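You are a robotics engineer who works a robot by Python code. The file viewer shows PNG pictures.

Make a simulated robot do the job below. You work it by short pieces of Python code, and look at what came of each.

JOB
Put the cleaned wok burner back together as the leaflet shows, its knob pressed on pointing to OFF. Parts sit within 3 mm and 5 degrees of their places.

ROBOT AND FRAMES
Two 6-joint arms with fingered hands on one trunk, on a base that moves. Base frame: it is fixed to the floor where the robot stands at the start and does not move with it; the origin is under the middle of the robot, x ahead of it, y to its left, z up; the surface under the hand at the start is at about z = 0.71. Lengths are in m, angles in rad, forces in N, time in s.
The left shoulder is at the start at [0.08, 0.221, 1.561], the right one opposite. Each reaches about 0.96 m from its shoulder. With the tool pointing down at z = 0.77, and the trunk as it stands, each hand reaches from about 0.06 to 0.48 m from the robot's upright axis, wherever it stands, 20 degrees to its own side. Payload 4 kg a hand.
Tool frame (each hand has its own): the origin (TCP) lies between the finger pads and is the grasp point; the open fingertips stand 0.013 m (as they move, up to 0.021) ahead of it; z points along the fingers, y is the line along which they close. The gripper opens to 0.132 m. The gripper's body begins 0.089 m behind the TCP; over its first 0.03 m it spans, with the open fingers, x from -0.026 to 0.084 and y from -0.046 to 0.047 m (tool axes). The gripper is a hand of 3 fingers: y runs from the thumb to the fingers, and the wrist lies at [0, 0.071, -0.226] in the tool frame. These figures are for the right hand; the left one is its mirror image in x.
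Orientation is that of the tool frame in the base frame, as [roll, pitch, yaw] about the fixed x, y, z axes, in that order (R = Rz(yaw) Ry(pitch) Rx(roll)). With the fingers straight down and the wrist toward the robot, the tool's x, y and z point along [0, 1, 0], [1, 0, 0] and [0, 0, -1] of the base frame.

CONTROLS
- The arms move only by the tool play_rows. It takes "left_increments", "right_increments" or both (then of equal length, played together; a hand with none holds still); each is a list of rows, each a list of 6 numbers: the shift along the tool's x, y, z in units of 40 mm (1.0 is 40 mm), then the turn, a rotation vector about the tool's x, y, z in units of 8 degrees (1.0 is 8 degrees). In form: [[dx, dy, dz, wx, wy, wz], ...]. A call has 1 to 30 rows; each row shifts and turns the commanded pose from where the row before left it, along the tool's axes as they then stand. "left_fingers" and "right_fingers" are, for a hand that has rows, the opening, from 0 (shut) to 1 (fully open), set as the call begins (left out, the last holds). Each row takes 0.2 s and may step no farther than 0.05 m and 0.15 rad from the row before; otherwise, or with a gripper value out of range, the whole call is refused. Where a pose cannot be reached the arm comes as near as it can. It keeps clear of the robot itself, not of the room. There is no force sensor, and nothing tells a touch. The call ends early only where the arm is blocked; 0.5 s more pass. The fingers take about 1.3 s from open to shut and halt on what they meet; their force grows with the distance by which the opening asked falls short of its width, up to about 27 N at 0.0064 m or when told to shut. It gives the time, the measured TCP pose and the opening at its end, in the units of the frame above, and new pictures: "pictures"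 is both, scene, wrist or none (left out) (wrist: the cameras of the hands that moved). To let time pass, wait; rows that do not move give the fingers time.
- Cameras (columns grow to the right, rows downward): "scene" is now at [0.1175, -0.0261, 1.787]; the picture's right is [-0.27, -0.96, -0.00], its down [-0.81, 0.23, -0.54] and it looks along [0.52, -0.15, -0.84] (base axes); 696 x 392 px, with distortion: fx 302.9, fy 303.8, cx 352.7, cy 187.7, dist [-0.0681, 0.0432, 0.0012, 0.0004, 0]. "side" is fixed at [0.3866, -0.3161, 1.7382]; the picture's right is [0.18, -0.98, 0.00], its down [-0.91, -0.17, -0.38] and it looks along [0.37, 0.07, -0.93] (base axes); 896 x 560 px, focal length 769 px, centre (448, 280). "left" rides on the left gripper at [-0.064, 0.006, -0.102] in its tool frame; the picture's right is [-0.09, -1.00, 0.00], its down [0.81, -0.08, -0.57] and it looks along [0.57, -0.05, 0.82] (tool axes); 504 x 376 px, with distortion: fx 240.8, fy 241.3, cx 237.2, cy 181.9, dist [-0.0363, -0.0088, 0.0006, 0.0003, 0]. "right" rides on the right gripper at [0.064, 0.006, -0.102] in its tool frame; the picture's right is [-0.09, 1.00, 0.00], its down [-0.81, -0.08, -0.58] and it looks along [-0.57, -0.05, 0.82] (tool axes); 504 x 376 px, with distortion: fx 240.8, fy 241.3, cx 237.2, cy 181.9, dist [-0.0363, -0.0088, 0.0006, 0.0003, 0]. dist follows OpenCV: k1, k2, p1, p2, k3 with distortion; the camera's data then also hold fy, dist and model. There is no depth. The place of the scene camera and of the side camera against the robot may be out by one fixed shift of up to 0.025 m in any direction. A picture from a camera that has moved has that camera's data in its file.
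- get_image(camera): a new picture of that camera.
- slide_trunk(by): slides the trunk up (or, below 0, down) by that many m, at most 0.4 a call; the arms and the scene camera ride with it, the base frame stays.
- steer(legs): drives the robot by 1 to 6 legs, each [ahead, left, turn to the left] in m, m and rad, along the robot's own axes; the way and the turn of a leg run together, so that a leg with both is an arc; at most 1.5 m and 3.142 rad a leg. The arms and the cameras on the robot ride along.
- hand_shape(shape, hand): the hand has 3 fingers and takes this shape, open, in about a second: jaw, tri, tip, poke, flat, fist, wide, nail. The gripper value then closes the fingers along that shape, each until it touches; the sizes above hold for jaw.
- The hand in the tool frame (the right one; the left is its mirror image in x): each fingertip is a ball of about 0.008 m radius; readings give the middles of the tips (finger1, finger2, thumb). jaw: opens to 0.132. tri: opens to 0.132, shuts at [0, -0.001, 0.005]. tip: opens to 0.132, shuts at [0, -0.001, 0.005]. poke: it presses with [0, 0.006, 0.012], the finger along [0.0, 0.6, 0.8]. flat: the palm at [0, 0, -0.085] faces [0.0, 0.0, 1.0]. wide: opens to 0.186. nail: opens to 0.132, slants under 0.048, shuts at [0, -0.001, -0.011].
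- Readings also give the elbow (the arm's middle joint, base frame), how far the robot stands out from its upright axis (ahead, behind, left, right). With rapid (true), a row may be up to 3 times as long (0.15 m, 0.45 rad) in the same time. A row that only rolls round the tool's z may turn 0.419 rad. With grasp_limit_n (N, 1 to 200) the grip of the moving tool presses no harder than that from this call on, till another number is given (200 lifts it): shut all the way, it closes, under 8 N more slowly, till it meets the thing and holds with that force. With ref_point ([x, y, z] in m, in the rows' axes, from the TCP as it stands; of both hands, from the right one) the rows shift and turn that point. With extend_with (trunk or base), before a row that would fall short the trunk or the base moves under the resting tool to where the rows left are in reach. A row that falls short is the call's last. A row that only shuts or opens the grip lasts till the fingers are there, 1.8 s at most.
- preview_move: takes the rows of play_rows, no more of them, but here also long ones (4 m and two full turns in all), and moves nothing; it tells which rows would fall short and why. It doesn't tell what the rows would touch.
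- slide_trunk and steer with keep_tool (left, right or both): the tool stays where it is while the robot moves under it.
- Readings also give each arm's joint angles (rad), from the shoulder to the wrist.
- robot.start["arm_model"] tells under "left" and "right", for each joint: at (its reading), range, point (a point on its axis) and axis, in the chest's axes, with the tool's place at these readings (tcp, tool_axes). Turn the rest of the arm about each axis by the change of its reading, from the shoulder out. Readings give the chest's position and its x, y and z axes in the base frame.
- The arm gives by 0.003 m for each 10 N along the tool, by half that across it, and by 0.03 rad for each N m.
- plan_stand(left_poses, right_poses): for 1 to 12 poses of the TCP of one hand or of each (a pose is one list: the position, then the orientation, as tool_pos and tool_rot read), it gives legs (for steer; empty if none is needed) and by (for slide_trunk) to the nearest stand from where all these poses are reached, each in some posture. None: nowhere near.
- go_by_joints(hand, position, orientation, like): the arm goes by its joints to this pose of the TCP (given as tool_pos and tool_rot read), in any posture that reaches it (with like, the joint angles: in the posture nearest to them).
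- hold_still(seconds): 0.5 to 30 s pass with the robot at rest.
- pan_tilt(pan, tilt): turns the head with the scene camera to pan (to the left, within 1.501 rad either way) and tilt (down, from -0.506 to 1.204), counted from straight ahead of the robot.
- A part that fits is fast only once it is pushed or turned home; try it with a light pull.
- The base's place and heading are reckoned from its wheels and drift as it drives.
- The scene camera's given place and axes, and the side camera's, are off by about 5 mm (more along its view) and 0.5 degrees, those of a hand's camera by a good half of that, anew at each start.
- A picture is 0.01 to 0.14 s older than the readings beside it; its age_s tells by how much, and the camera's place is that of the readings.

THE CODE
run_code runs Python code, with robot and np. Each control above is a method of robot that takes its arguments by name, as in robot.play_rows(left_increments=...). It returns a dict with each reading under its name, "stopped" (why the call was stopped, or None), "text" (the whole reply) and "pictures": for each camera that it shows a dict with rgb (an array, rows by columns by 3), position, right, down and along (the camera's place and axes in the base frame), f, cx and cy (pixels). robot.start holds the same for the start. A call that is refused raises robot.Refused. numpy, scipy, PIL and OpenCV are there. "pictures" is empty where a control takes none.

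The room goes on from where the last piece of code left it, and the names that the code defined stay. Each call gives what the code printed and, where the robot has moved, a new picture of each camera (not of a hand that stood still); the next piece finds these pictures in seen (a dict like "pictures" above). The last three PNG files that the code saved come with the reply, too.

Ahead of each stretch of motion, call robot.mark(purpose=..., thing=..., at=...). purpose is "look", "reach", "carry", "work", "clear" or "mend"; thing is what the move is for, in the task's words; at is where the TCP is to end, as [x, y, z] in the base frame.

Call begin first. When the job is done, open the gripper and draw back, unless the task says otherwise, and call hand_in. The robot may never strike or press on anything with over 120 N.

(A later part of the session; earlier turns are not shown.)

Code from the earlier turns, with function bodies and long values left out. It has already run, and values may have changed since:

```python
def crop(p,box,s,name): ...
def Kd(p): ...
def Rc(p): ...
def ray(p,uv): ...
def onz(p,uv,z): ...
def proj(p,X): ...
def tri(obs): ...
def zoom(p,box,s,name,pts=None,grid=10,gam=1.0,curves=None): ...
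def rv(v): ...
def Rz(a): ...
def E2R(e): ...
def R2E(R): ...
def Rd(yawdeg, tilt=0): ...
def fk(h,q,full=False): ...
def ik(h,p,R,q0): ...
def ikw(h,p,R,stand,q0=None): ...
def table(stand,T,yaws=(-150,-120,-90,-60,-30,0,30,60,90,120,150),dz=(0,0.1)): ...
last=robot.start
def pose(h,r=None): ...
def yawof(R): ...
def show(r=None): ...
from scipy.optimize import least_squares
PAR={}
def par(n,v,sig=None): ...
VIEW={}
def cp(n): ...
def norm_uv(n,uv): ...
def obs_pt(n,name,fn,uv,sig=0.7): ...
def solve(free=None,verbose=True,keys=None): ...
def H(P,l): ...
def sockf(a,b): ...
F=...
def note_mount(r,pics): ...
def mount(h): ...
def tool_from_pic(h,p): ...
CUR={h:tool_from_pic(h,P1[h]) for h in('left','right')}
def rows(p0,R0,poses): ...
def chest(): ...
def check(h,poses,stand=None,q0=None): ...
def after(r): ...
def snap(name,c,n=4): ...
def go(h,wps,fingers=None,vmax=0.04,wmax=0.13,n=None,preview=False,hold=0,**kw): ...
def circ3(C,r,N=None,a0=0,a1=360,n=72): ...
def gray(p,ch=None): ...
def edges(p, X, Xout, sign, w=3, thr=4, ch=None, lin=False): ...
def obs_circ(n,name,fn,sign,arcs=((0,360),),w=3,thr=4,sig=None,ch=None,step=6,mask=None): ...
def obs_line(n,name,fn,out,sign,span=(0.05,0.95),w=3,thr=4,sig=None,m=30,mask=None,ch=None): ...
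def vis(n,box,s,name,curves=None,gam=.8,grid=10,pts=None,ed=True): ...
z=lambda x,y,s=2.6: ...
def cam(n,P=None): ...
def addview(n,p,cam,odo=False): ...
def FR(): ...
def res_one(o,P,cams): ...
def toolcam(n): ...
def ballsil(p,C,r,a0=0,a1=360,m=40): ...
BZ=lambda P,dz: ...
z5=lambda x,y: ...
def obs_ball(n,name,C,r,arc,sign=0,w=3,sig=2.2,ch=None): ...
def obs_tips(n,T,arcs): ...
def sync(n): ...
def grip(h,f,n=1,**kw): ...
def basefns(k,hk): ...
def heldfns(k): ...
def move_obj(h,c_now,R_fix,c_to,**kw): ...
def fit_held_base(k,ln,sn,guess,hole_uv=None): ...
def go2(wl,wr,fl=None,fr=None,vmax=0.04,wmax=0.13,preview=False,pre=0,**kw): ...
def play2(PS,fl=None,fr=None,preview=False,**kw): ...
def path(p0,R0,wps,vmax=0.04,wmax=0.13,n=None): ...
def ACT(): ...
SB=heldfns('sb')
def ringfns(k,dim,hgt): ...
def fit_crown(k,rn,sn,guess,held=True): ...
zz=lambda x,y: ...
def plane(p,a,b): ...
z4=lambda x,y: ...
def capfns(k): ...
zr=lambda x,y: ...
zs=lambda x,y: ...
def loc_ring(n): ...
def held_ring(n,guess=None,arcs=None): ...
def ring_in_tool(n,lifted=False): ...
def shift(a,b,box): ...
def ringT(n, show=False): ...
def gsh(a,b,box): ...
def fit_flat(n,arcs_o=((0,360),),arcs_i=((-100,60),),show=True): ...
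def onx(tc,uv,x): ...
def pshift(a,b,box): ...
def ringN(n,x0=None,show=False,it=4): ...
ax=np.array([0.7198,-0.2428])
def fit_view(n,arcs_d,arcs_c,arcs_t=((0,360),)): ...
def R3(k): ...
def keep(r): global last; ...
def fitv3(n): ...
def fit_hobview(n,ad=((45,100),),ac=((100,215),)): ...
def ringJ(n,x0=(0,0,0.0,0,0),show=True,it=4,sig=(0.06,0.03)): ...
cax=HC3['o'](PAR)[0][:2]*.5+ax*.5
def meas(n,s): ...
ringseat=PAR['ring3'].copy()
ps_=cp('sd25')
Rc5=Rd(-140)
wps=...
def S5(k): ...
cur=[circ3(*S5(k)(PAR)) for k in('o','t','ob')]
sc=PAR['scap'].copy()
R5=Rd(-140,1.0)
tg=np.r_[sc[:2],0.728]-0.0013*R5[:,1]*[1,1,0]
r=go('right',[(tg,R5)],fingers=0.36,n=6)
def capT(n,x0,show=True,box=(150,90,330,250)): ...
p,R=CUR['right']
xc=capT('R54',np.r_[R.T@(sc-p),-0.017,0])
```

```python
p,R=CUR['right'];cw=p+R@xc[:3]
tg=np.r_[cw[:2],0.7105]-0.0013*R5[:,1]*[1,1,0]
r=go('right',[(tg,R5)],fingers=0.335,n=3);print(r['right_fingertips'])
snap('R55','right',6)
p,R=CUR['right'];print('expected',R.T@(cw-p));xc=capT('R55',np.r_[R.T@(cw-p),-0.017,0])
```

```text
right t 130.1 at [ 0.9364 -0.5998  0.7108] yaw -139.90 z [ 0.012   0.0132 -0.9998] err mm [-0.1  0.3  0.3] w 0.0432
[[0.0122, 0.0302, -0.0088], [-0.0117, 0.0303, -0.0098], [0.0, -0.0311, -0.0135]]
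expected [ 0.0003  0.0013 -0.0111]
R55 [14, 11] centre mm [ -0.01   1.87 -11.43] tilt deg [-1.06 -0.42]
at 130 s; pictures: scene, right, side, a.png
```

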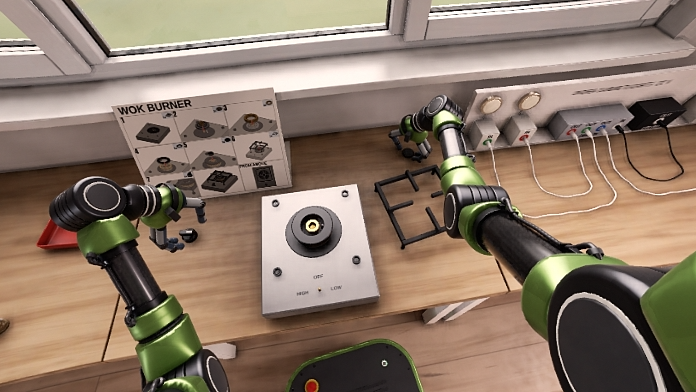

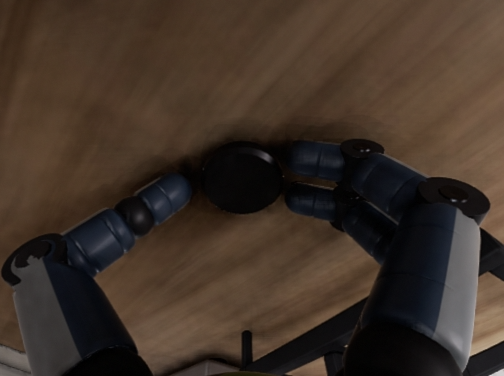

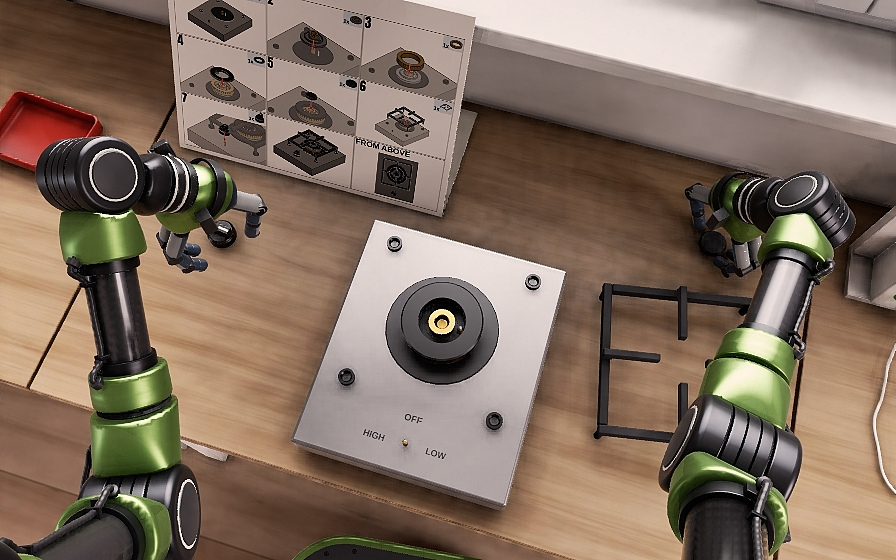

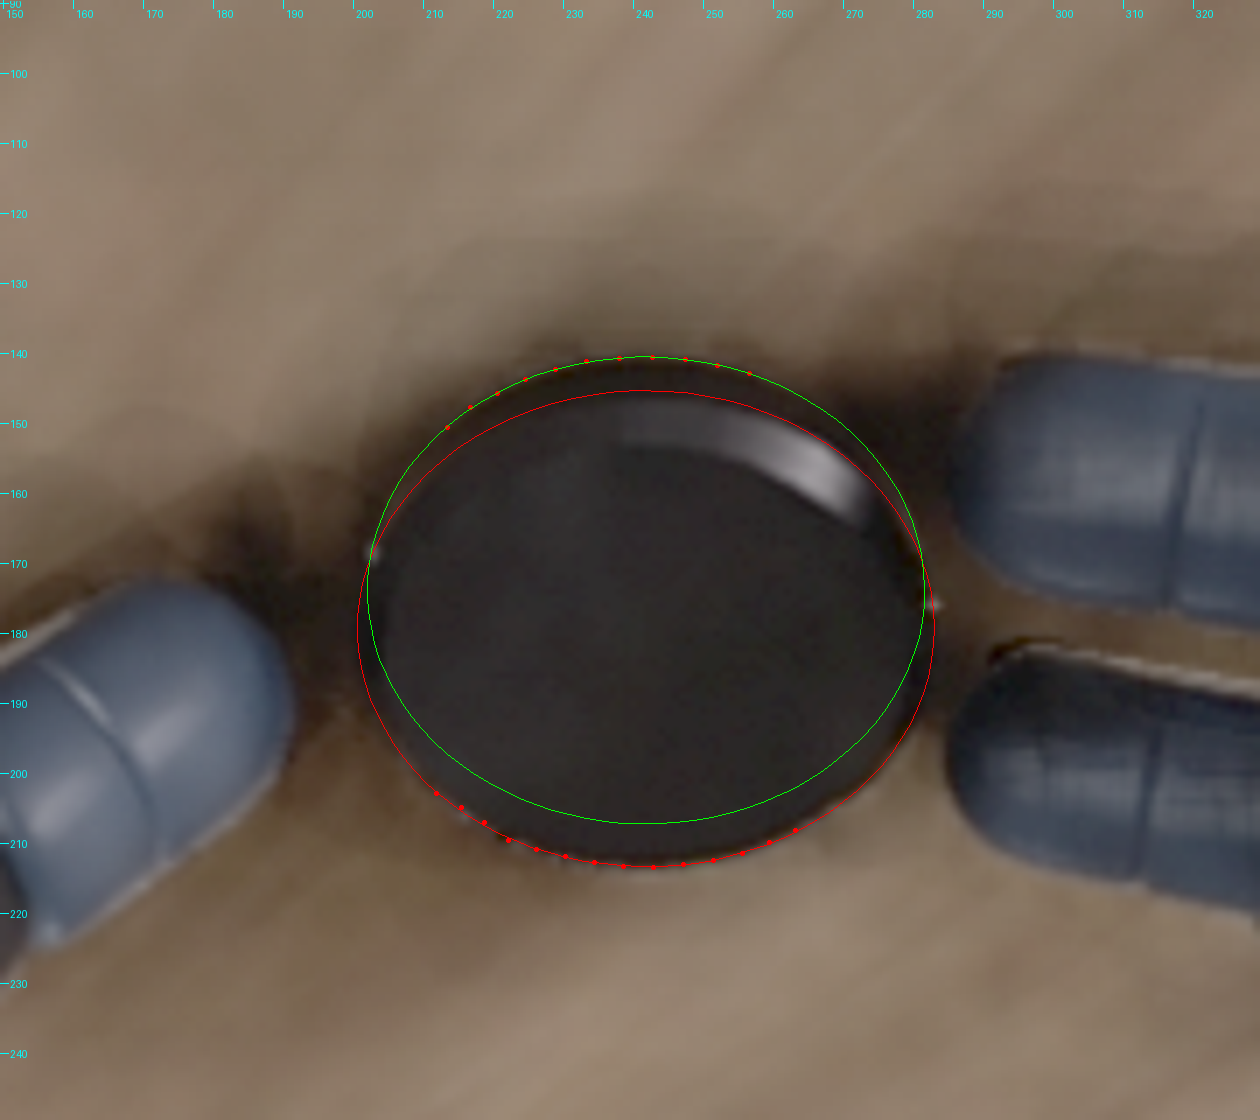

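```python
r=after(robot.play_rows(right_increments=[[0,0.0,0.0027/0.04,0,0,0]],pictures='wrist'));print(r['right_tool_pos'],r['right_tool_rot'],r['right_grip_width'])
snap('R56','right',6)
BX=[('f1',(292,146,340,176)),('f2',(290,188,330,214)),('dip1',(345,140,378,156)),('th',(150,185,188,210)),('thip',(116,197,156,235)),('cap',(236,143,278,170))]
for nm,box in BX: print(nm,pshift('R55','R56',box))
xc=capT('R56',xc-[0,0,0.002,0,0])
```

```text
[0.9373, -0.5998, 0.7086] [-3.123, 0.0, -0.871] 0.0432
f1 [ 0.04 -0.06  0.99]
f2 [0.1  0.19 0.98]
dip1 [ 0.03 -0.04  1.  ]
th [-0.12 -0.07  0.99]
thip [-0.07  0.01  1.  ]
cap [2.48 3.78 0.97]
R56 [14, 11] centre mm [ -0.63   2.13 -13.2 ] tilt deg [-1.47 -1.25]
at 131 s; pictures: scene, side, a.png
```

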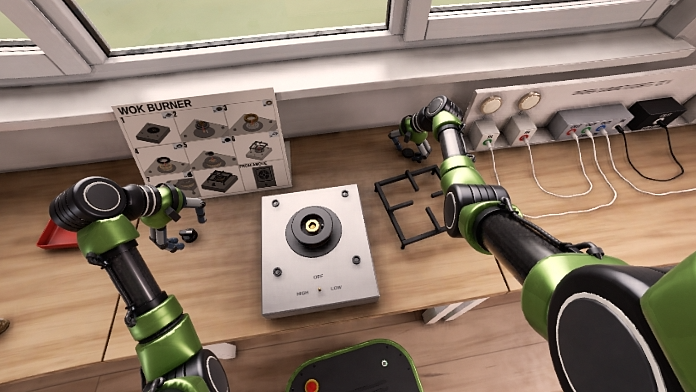

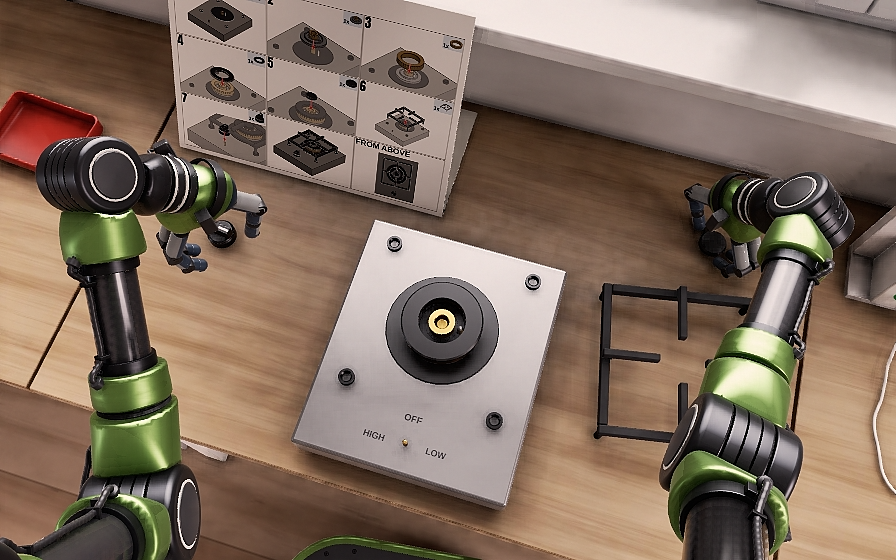

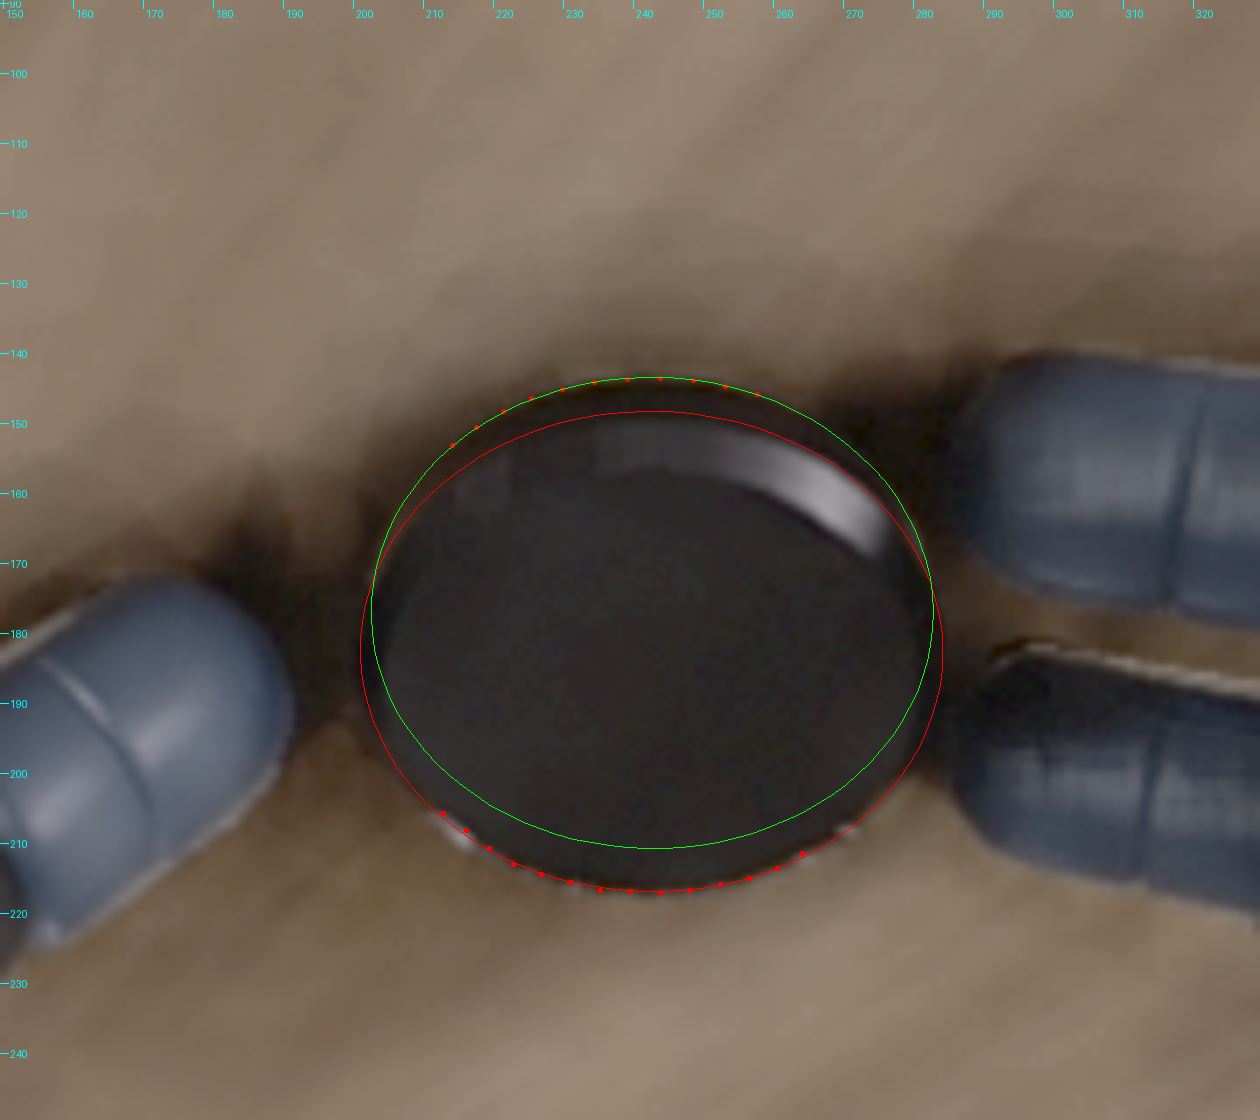

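```python
r=after(robot.play_rows(right_increments=[[0,0.0003/0.04,0.0018/0.04,0,0,0]],pictures='wrist'));print(r['right_tool_pos'],r['right_tool_rot'],r['right_grip_width'])
snap('R57','right',6)
for nm,box in BX: print(nm,pshift('R56','R57',box))
xc=capT('R57',xc-[0,0,0.001,0,0])
```

```text
[0.9383, -0.5996, 0.7083] [-3.12, 0.0, -0.871] 0.0442
f1 [0.49 0.75 0.95]
f2 [0.32 0.89 0.95]
dip1 [0.85 0.5  0.89]
th [0.67 0.5  0.97]
thip [0.32 0.22 0.99]
cap [1.36 0.8  0.99]
R57 [14, 12] centre mm [ -0.7    2.57 -14.07] tilt deg [-1.97 -1.56]
at 131 s; pictures: scene, side, a.png
```

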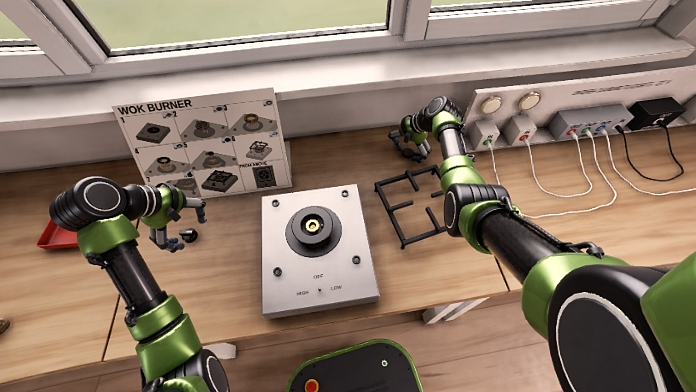

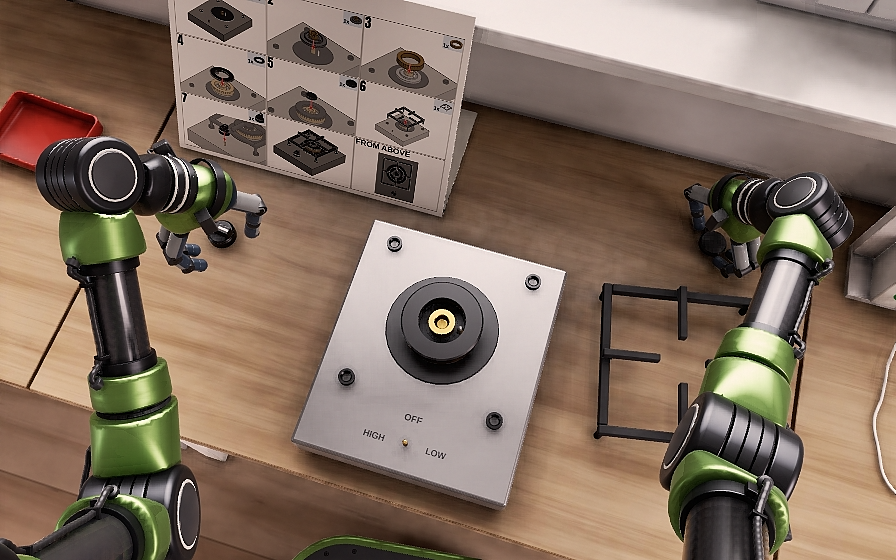

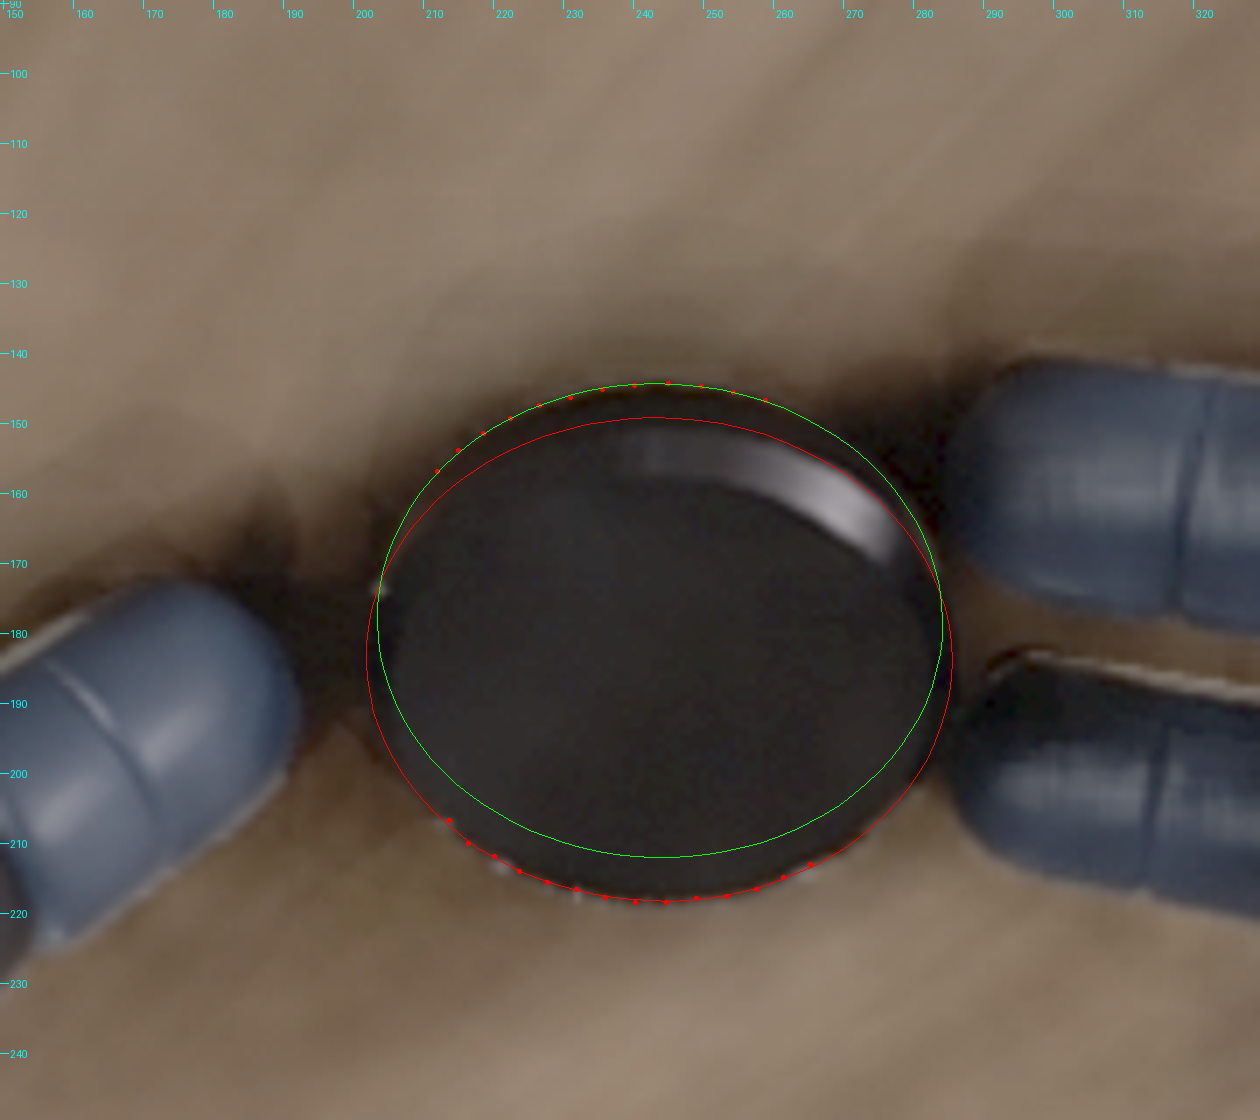

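```python
r=grip('right',0,n=1,grasp_limit_n=5)
snap('R58','right',6);xc0=capT('R58',xc)
zoom(VIEW['R58']['p'],(150,90,330,250),7,'b.png',gam=.5,grid=10)
robot.mark(purpose='carry',thing='small cap',at=[float(cax[0]),float(cax[1]),0.80])
p,R=CUR['right']
r=go('right',[(p+[-0.002,0.001,0.022],R)],n=3);print(r['right_fingertips'])
snap('R59','right',6);xc=capT('R59',xc0)
print(pshift('R58','R59',(236,143,278,170)))
```

```text
t 132.1 w 0.033 tips [[0.0116, 0.0241, -0.0093], [-0.0123, 0.0252, -0.0105], [0.0, -0.0254, -0.0119]] at [ 0.9389 -0.5997  0.7069]
R58 [14, 11] centre mm [ -0.8    0.34 -13.76] tilt deg [-1.57 -1.56]
right t 133.2 at [ 0.936  -0.6005  0.7279] yaw -139.86 z [ 0.0123  0.0041 -0.9999] err mm [-0.9 -1.8 -1. ] w 0.0333
[[0.0131, 0.0232, -0.011], [-0.012, 0.025, -0.0107], [0.0, -0.0253, -0.0125]]
R59 [14, 13] centre mm [ -1.05   1.12 -13.83] tilt deg [-0.91 -1.79]
[1.03 0.24 0.75]
at 133 s; pictures: scene, right, side, b.png, a.png
```

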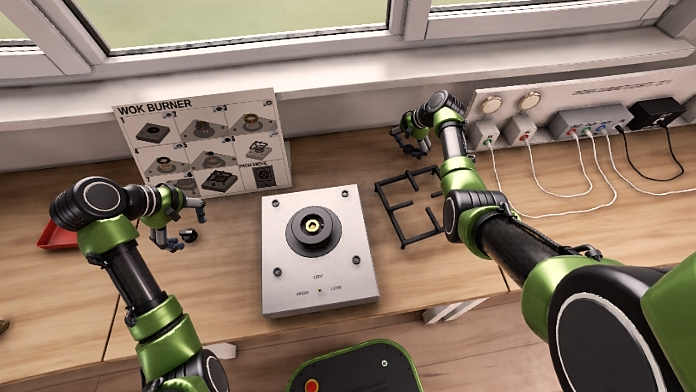

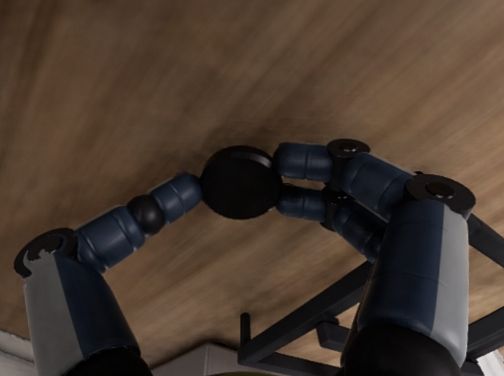

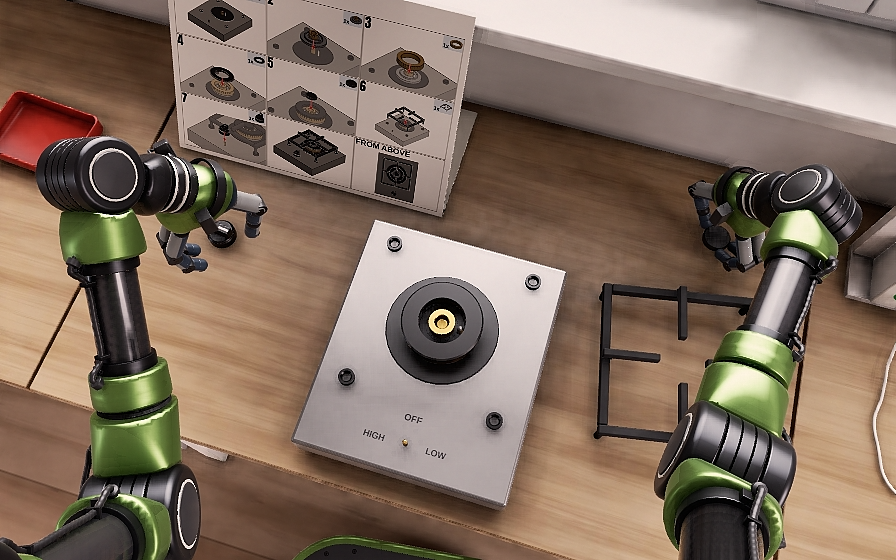

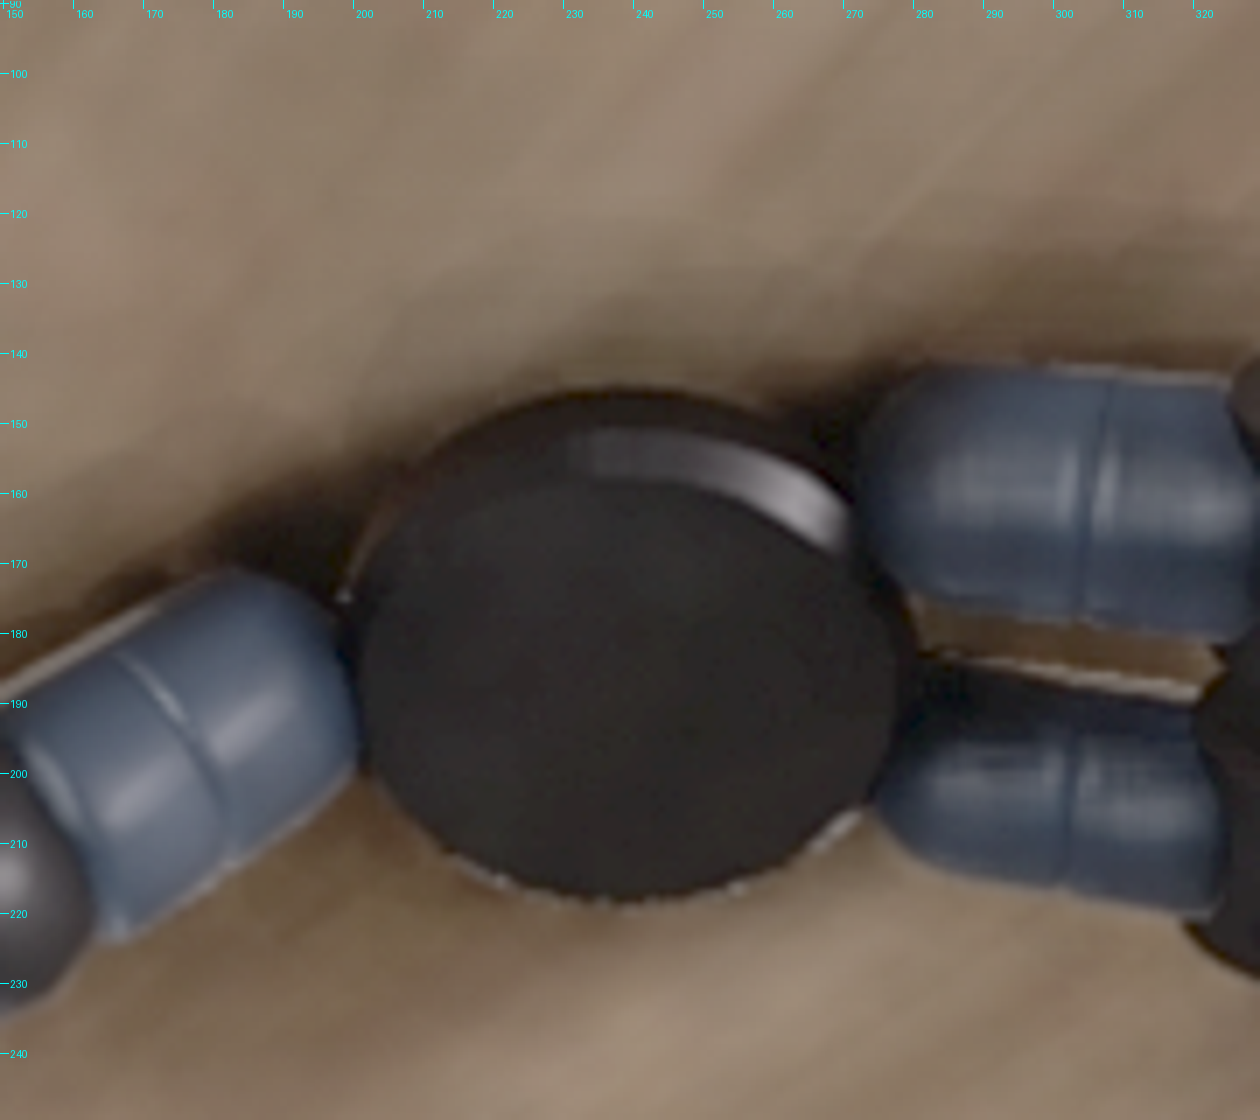

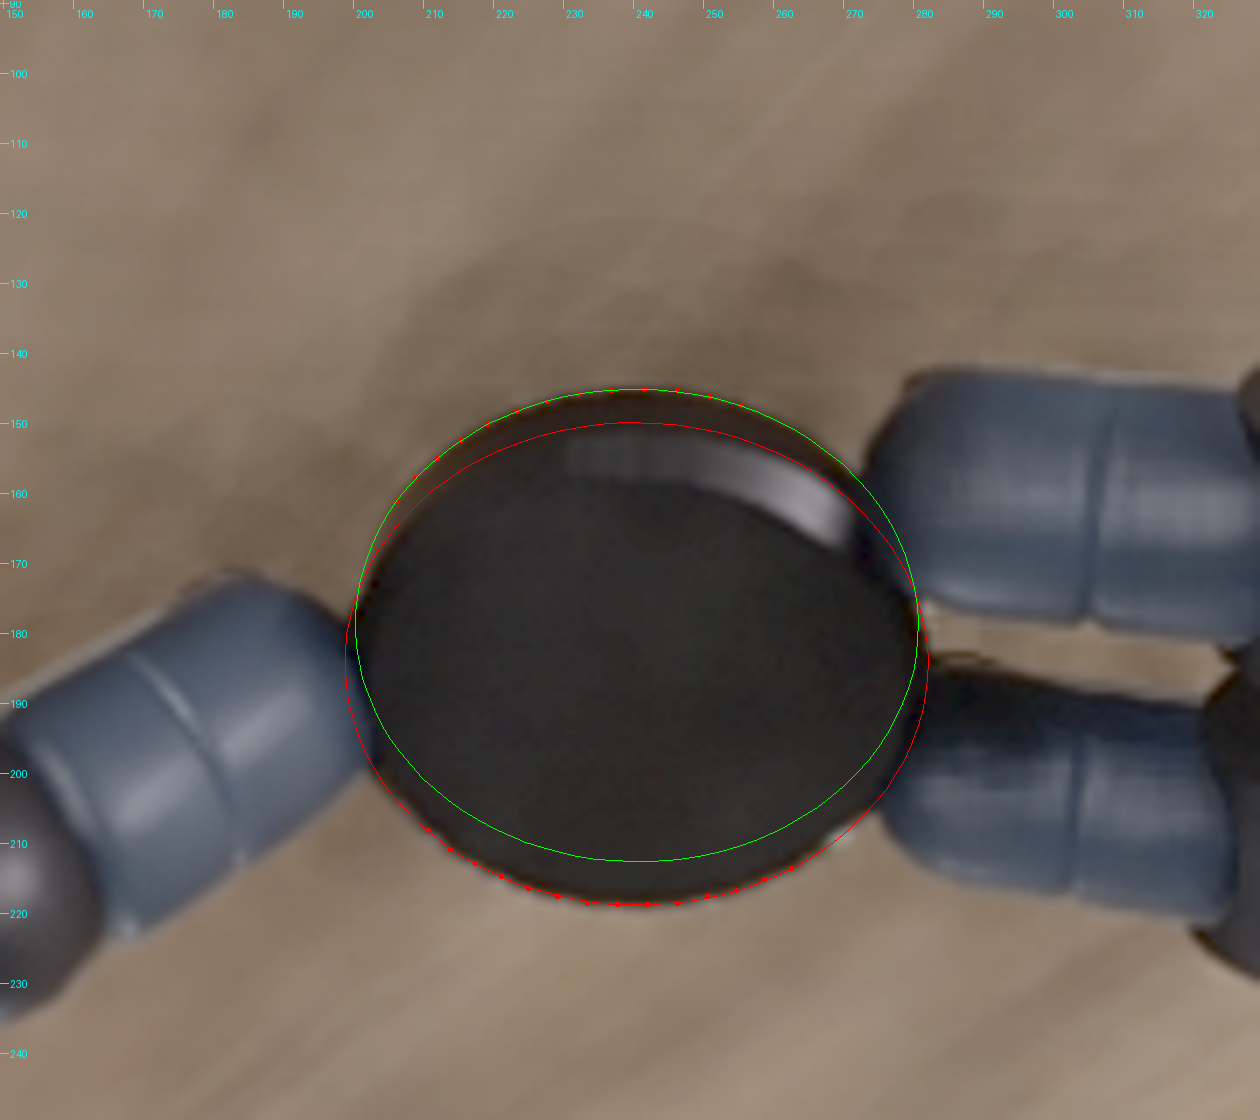

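```python
p,R=CUR['right'];Rh=Rd(-132,1.0)
tg=np.r_[ax,0.822]-Rh@xc[:3];print(tg)
wps=[(np.array([0.925,-0.575,0.765]),R),(np.array([0.885,-0.46,0.80]),Rd(-138,1)),(np.array([0.80,-0.335,0.82]),Rd(-135,1)),(np.r_[tg[:2]+[0.015,-0.017],0.818],Rh),(tg,Rh)]
r=go('right',wps,vmax=0.04);print(r['right_fingertips'])
snap('R60','right',6);snap('sd27','side',4);xc1=capT('R60',xc,False)
n='R60'
cur=[circ3(np.r_[ringseat[:2],0.8014],r_) for r_ in(0.0305,0.0511)]+[circ3(*SB['top'](PAR)),circ3(*F['disc'](PAR))]
vis(n,(90,0,400,280),4.2,'a.png',gam=.5,grid=20,curves=cur);
```

```text
[ 0.7215 -0.2425  0.8082]
right t 136.9 at [ 0.7203 -0.2378  0.8097] yaw -132.09 z [ 0.0115  0.0143 -0.9998] err mm [-1.2  4.7  1.5] w 0.033
[[0.0131, 0.0232, -0.011], [-0.0118, 0.024, -0.0116], [0.0, -0.0253, -0.0125]]
R60 [10, 8] centre mm [  1.55  -1.03 -15.54] tilt deg [-8.63 -2.41]
at 137 s; pictures: scene, right, side, a.png
```

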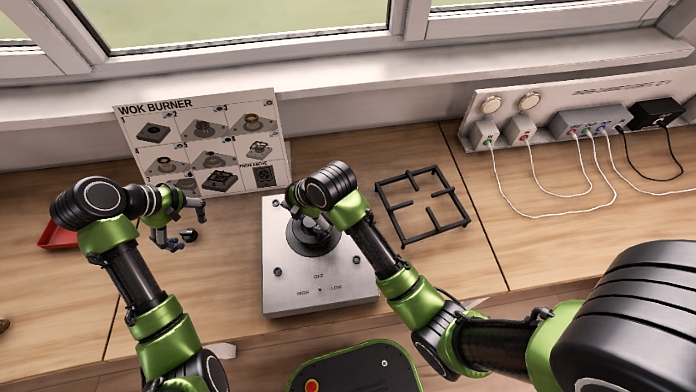

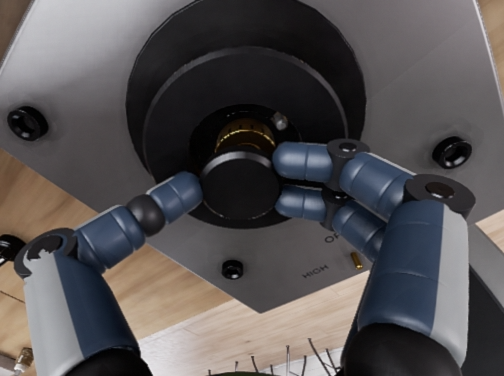

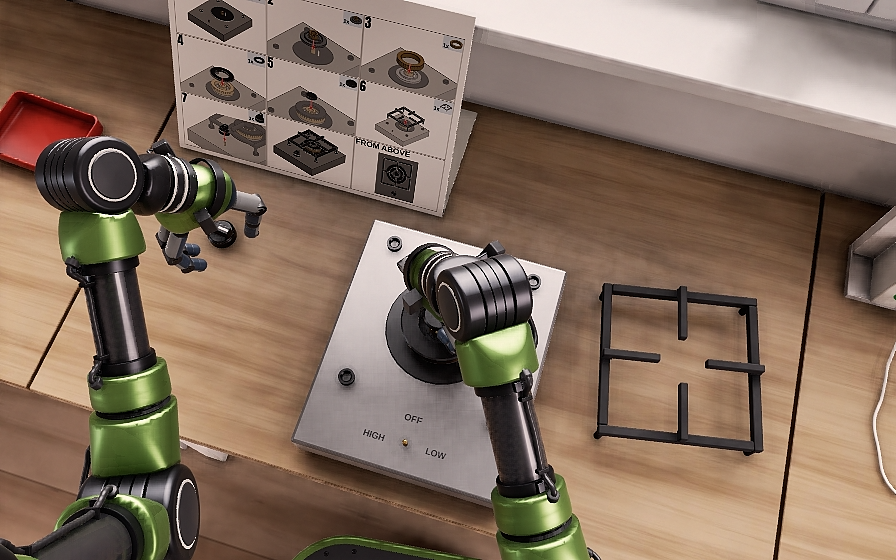

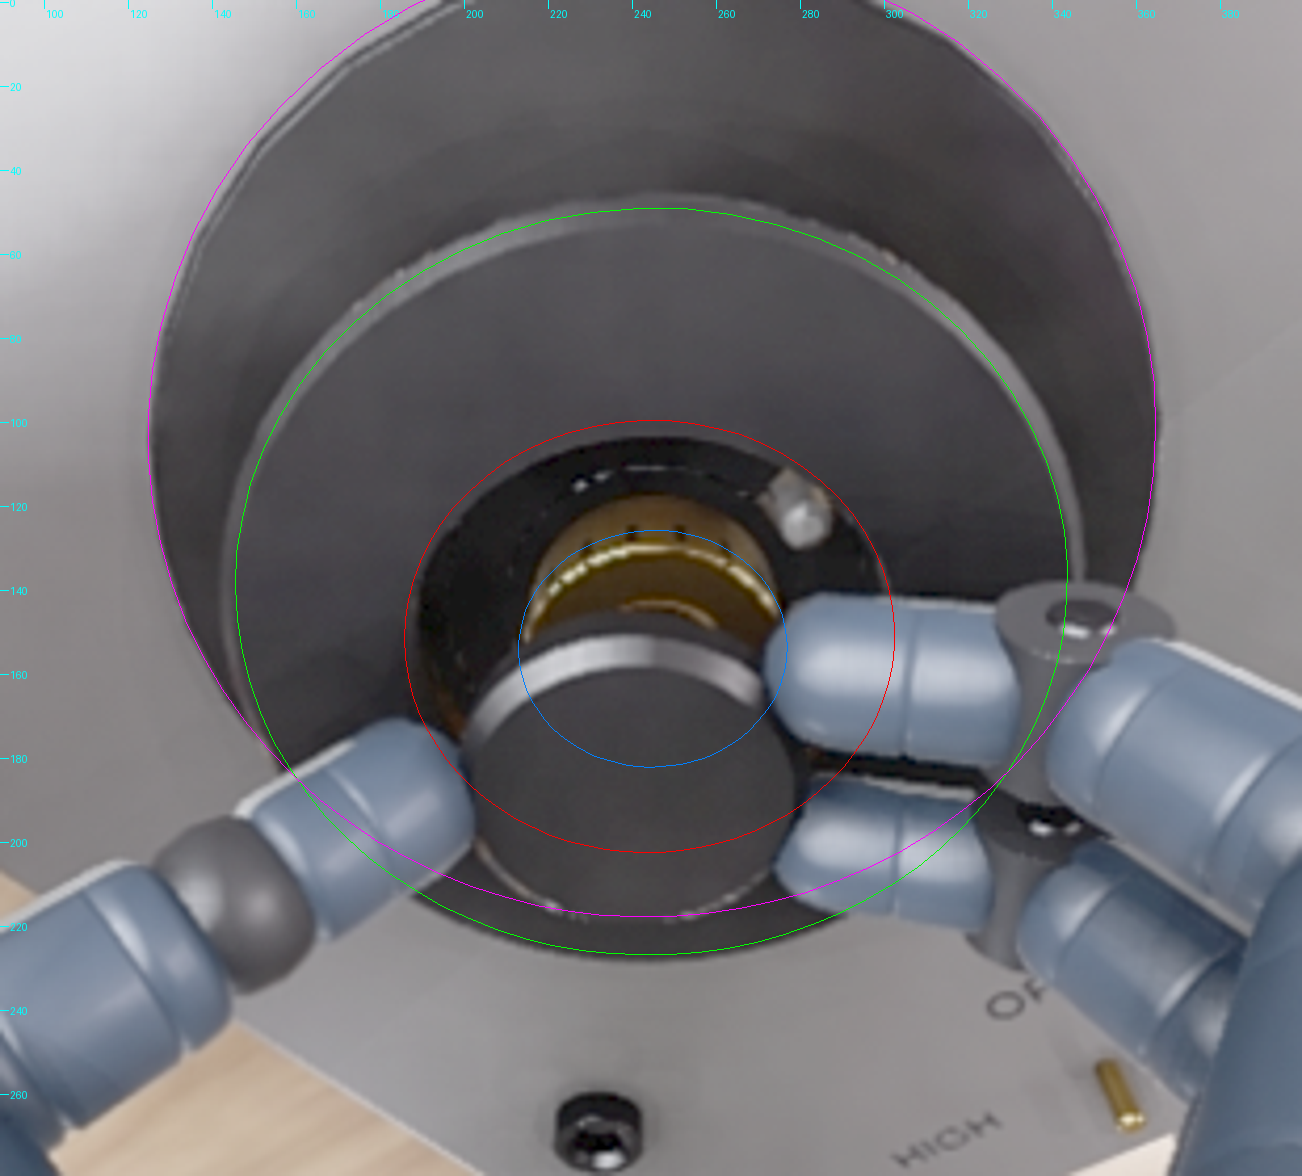

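```python
PAR['ring3'][:]=np.r_[ringseat[:3],0,0]
def fit_top(n):
    for it in range(3):
        w=6-2*it
        c=[obs_circ(n,'disc',F['disc'],1,arcs=((-115,-75),(-10,35)),w=w,thr=2),obs_circ(n,'r3t',R3('t'),1,arcs=((-100,20),),w=w,thr=1),obs_circ(n,'r3o',R3('o'),1,arcs=((105,170),),w=w,thr=2),obs_circ(n,'r3i',R3('i'),1,arcs=((-75,15),),w=w,thr=2)]
        solve(['v_'+n],it==2,keys=lambda q:q[0]==n and q[1] in('disc','r3t','r3o','r3i'))
    return sync(n)
p,R=fit_top('R60');print(p,yawof(R))
cw=p+R@xc[:3];print('cap',cw,'offset',(cw[:2]-ax)*1000)
tips=np.array(last['right_fingertips'])
PAR['scap'][:]=cw;PAR['scr'][:]=[0.0194,0.0171,0.0065]
cur=[circ3(*R3(k)(PAR)) for k in('i','t')]+[circ3(*SB['top'](PAR))]+[circ3(*S5(k)(PAR)) for k in('o','t','ob')]
vis('R60',(160,90,330,235),8,'a.png',gam=.5,grid=10,curves=cur,pts=[p+R@t for t in tips],ed=False);vis('sd27',(400,280,480,360),12,'b.png',gam=.5,curves=cur);
```

```text
v_R60 [ 0.0016 -0.0013 -0.001   0.0058  0.0046 -0.0001] +- [0.2 0.2 0.1 1.2 1.2 1.8]
R60/disc 0.38; R60/r3t 0.56; R60/r3o 0.53; R60/r3i 0.55
[ 0.7215 -0.2385  0.8092] -132.10884073912536
cap [ 0.7198 -0.2389  0.823 ] offset [0.0292 3.9108]
at 137 s; pictures: a.png, b.png
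```

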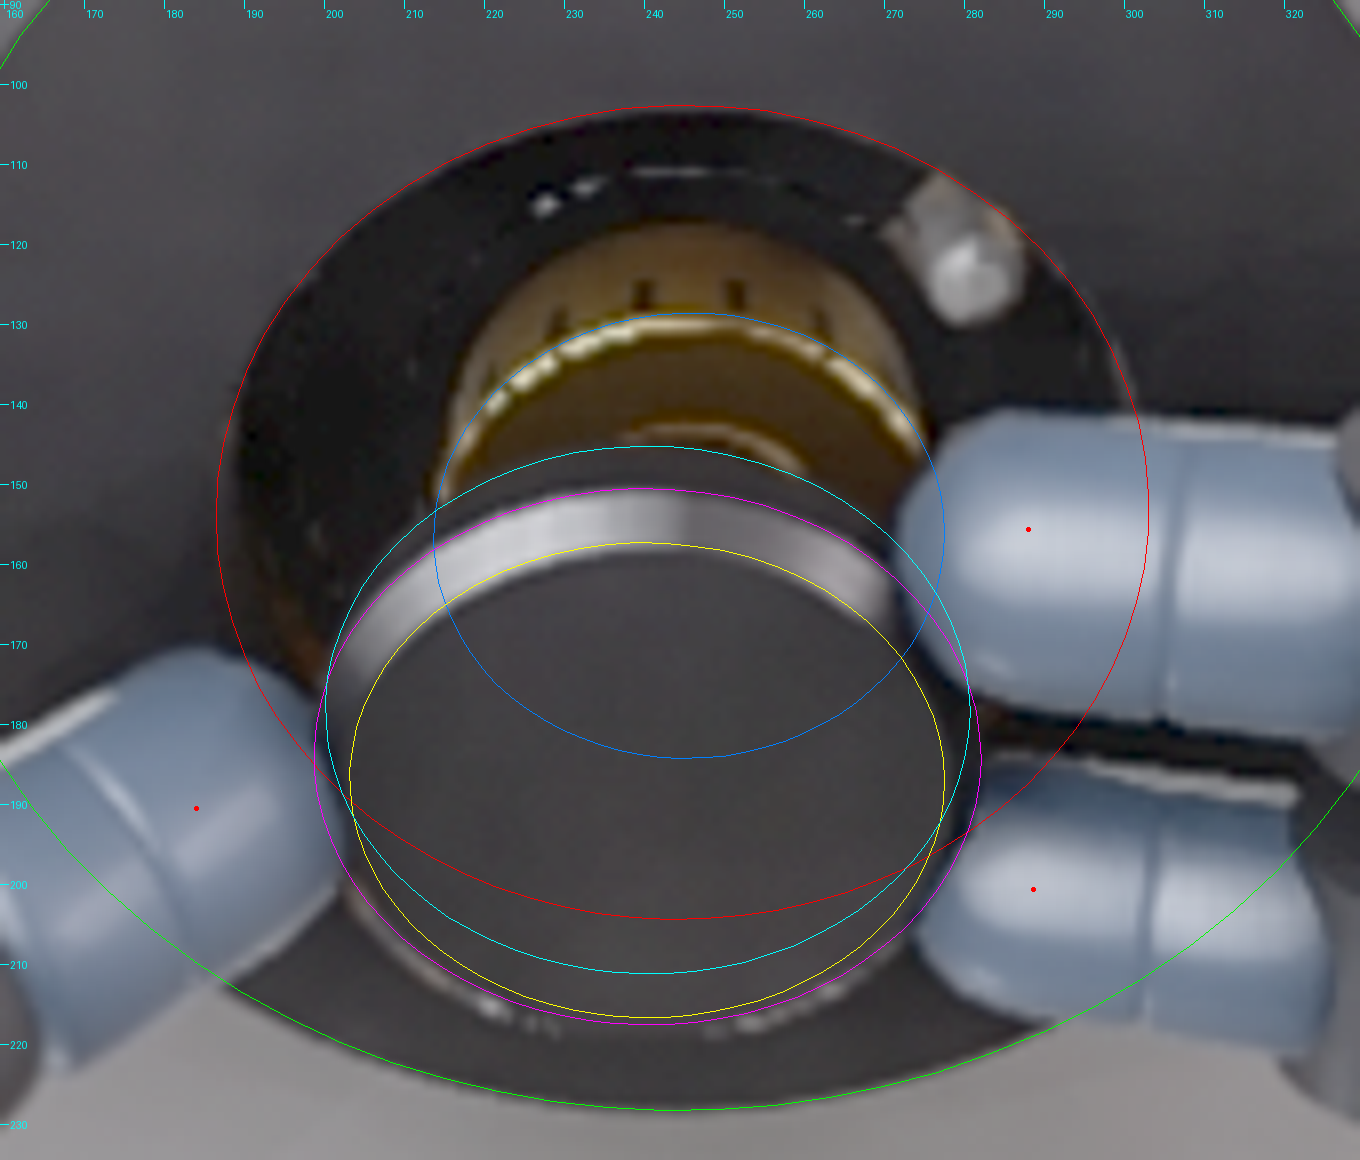

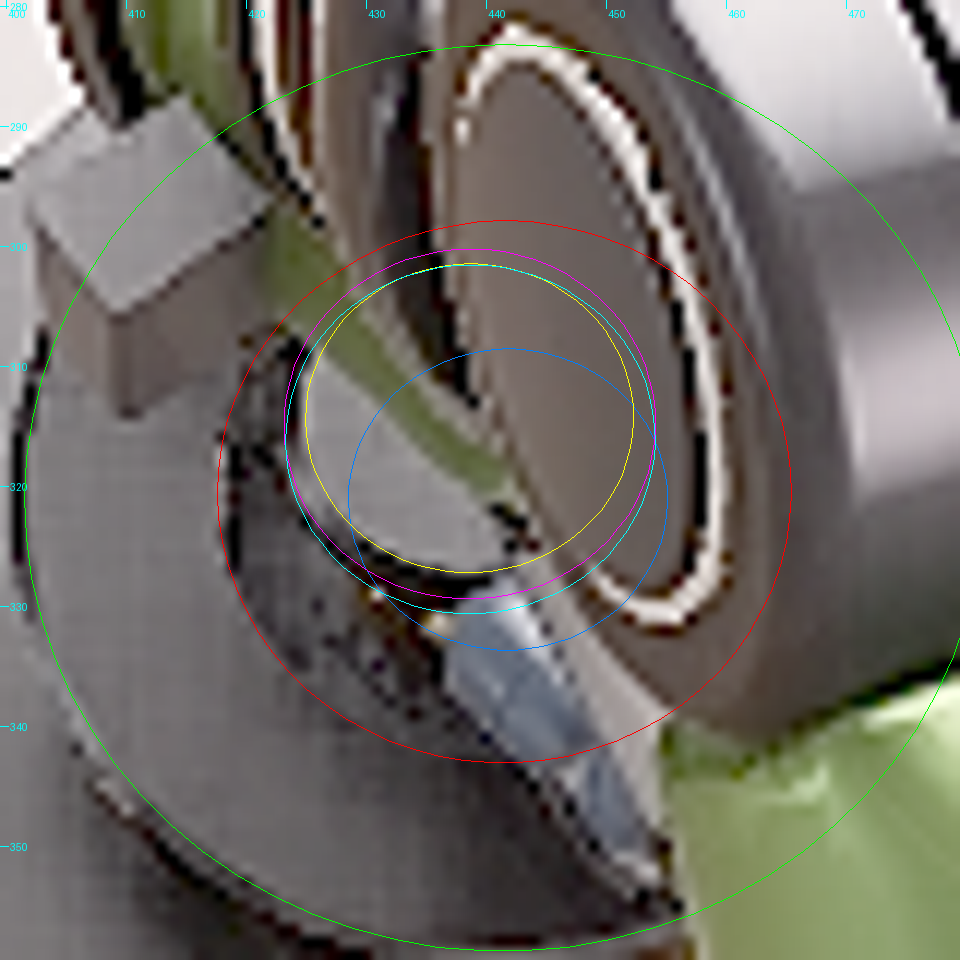

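```python
tax=SB['top'](PAR)[0][:2]
move_obj('right',cw,np.eye(3),np.r_[tax,0.8165],n=3)
def meas5(n,s):
    snap(n,'right',6);snap(s,'side',4)
    p,R=fit_top(n);cw=p+R@xc[:3];print(p,'cap',cw,'offset',(cw[:2]-tax)*1000)
    PAR['scap'][:]=cw
    cur=[circ3(*R3(k)(PAR)) for k in('i','t')]+[circ3(*SB['top'](PAR))]+[circ3(*S5(k)(PAR)) for k in('o','t','ob')]
    vis(n,(160,90,330,235),8,'a.png',gam=.5,grid=10,curves=cur,ed=False);vis(s,(400,280,480,360),12,'b.png',gam=.5,curves=cur)
    return cw
cw=meas5('R61','sd28')
```

```text
right t 137.9 at [ 0.7214 -0.2443  0.8045] yaw -132.16 z [ 0.0125  0.0157 -0.9998] err mm [-0.  -1.9  1.8] w 0.033
v_R61 [ 0.0006 -0.0018 -0.0011  0.0041  0.0055  0.0003] +- [0.2 0.2 0.1 1.3 1.2 1.8]
R61/disc 0.64; R61/r3t 0.63; R61/r3o 0.57; R61/r3i 0.54
[ 0.7214 -0.2456  0.8039] cap [ 0.7197 -0.246   0.8177] offset [-0.038  -3.2655]
at 138 s; pictures: scene, right, side, a.png, b.png
```

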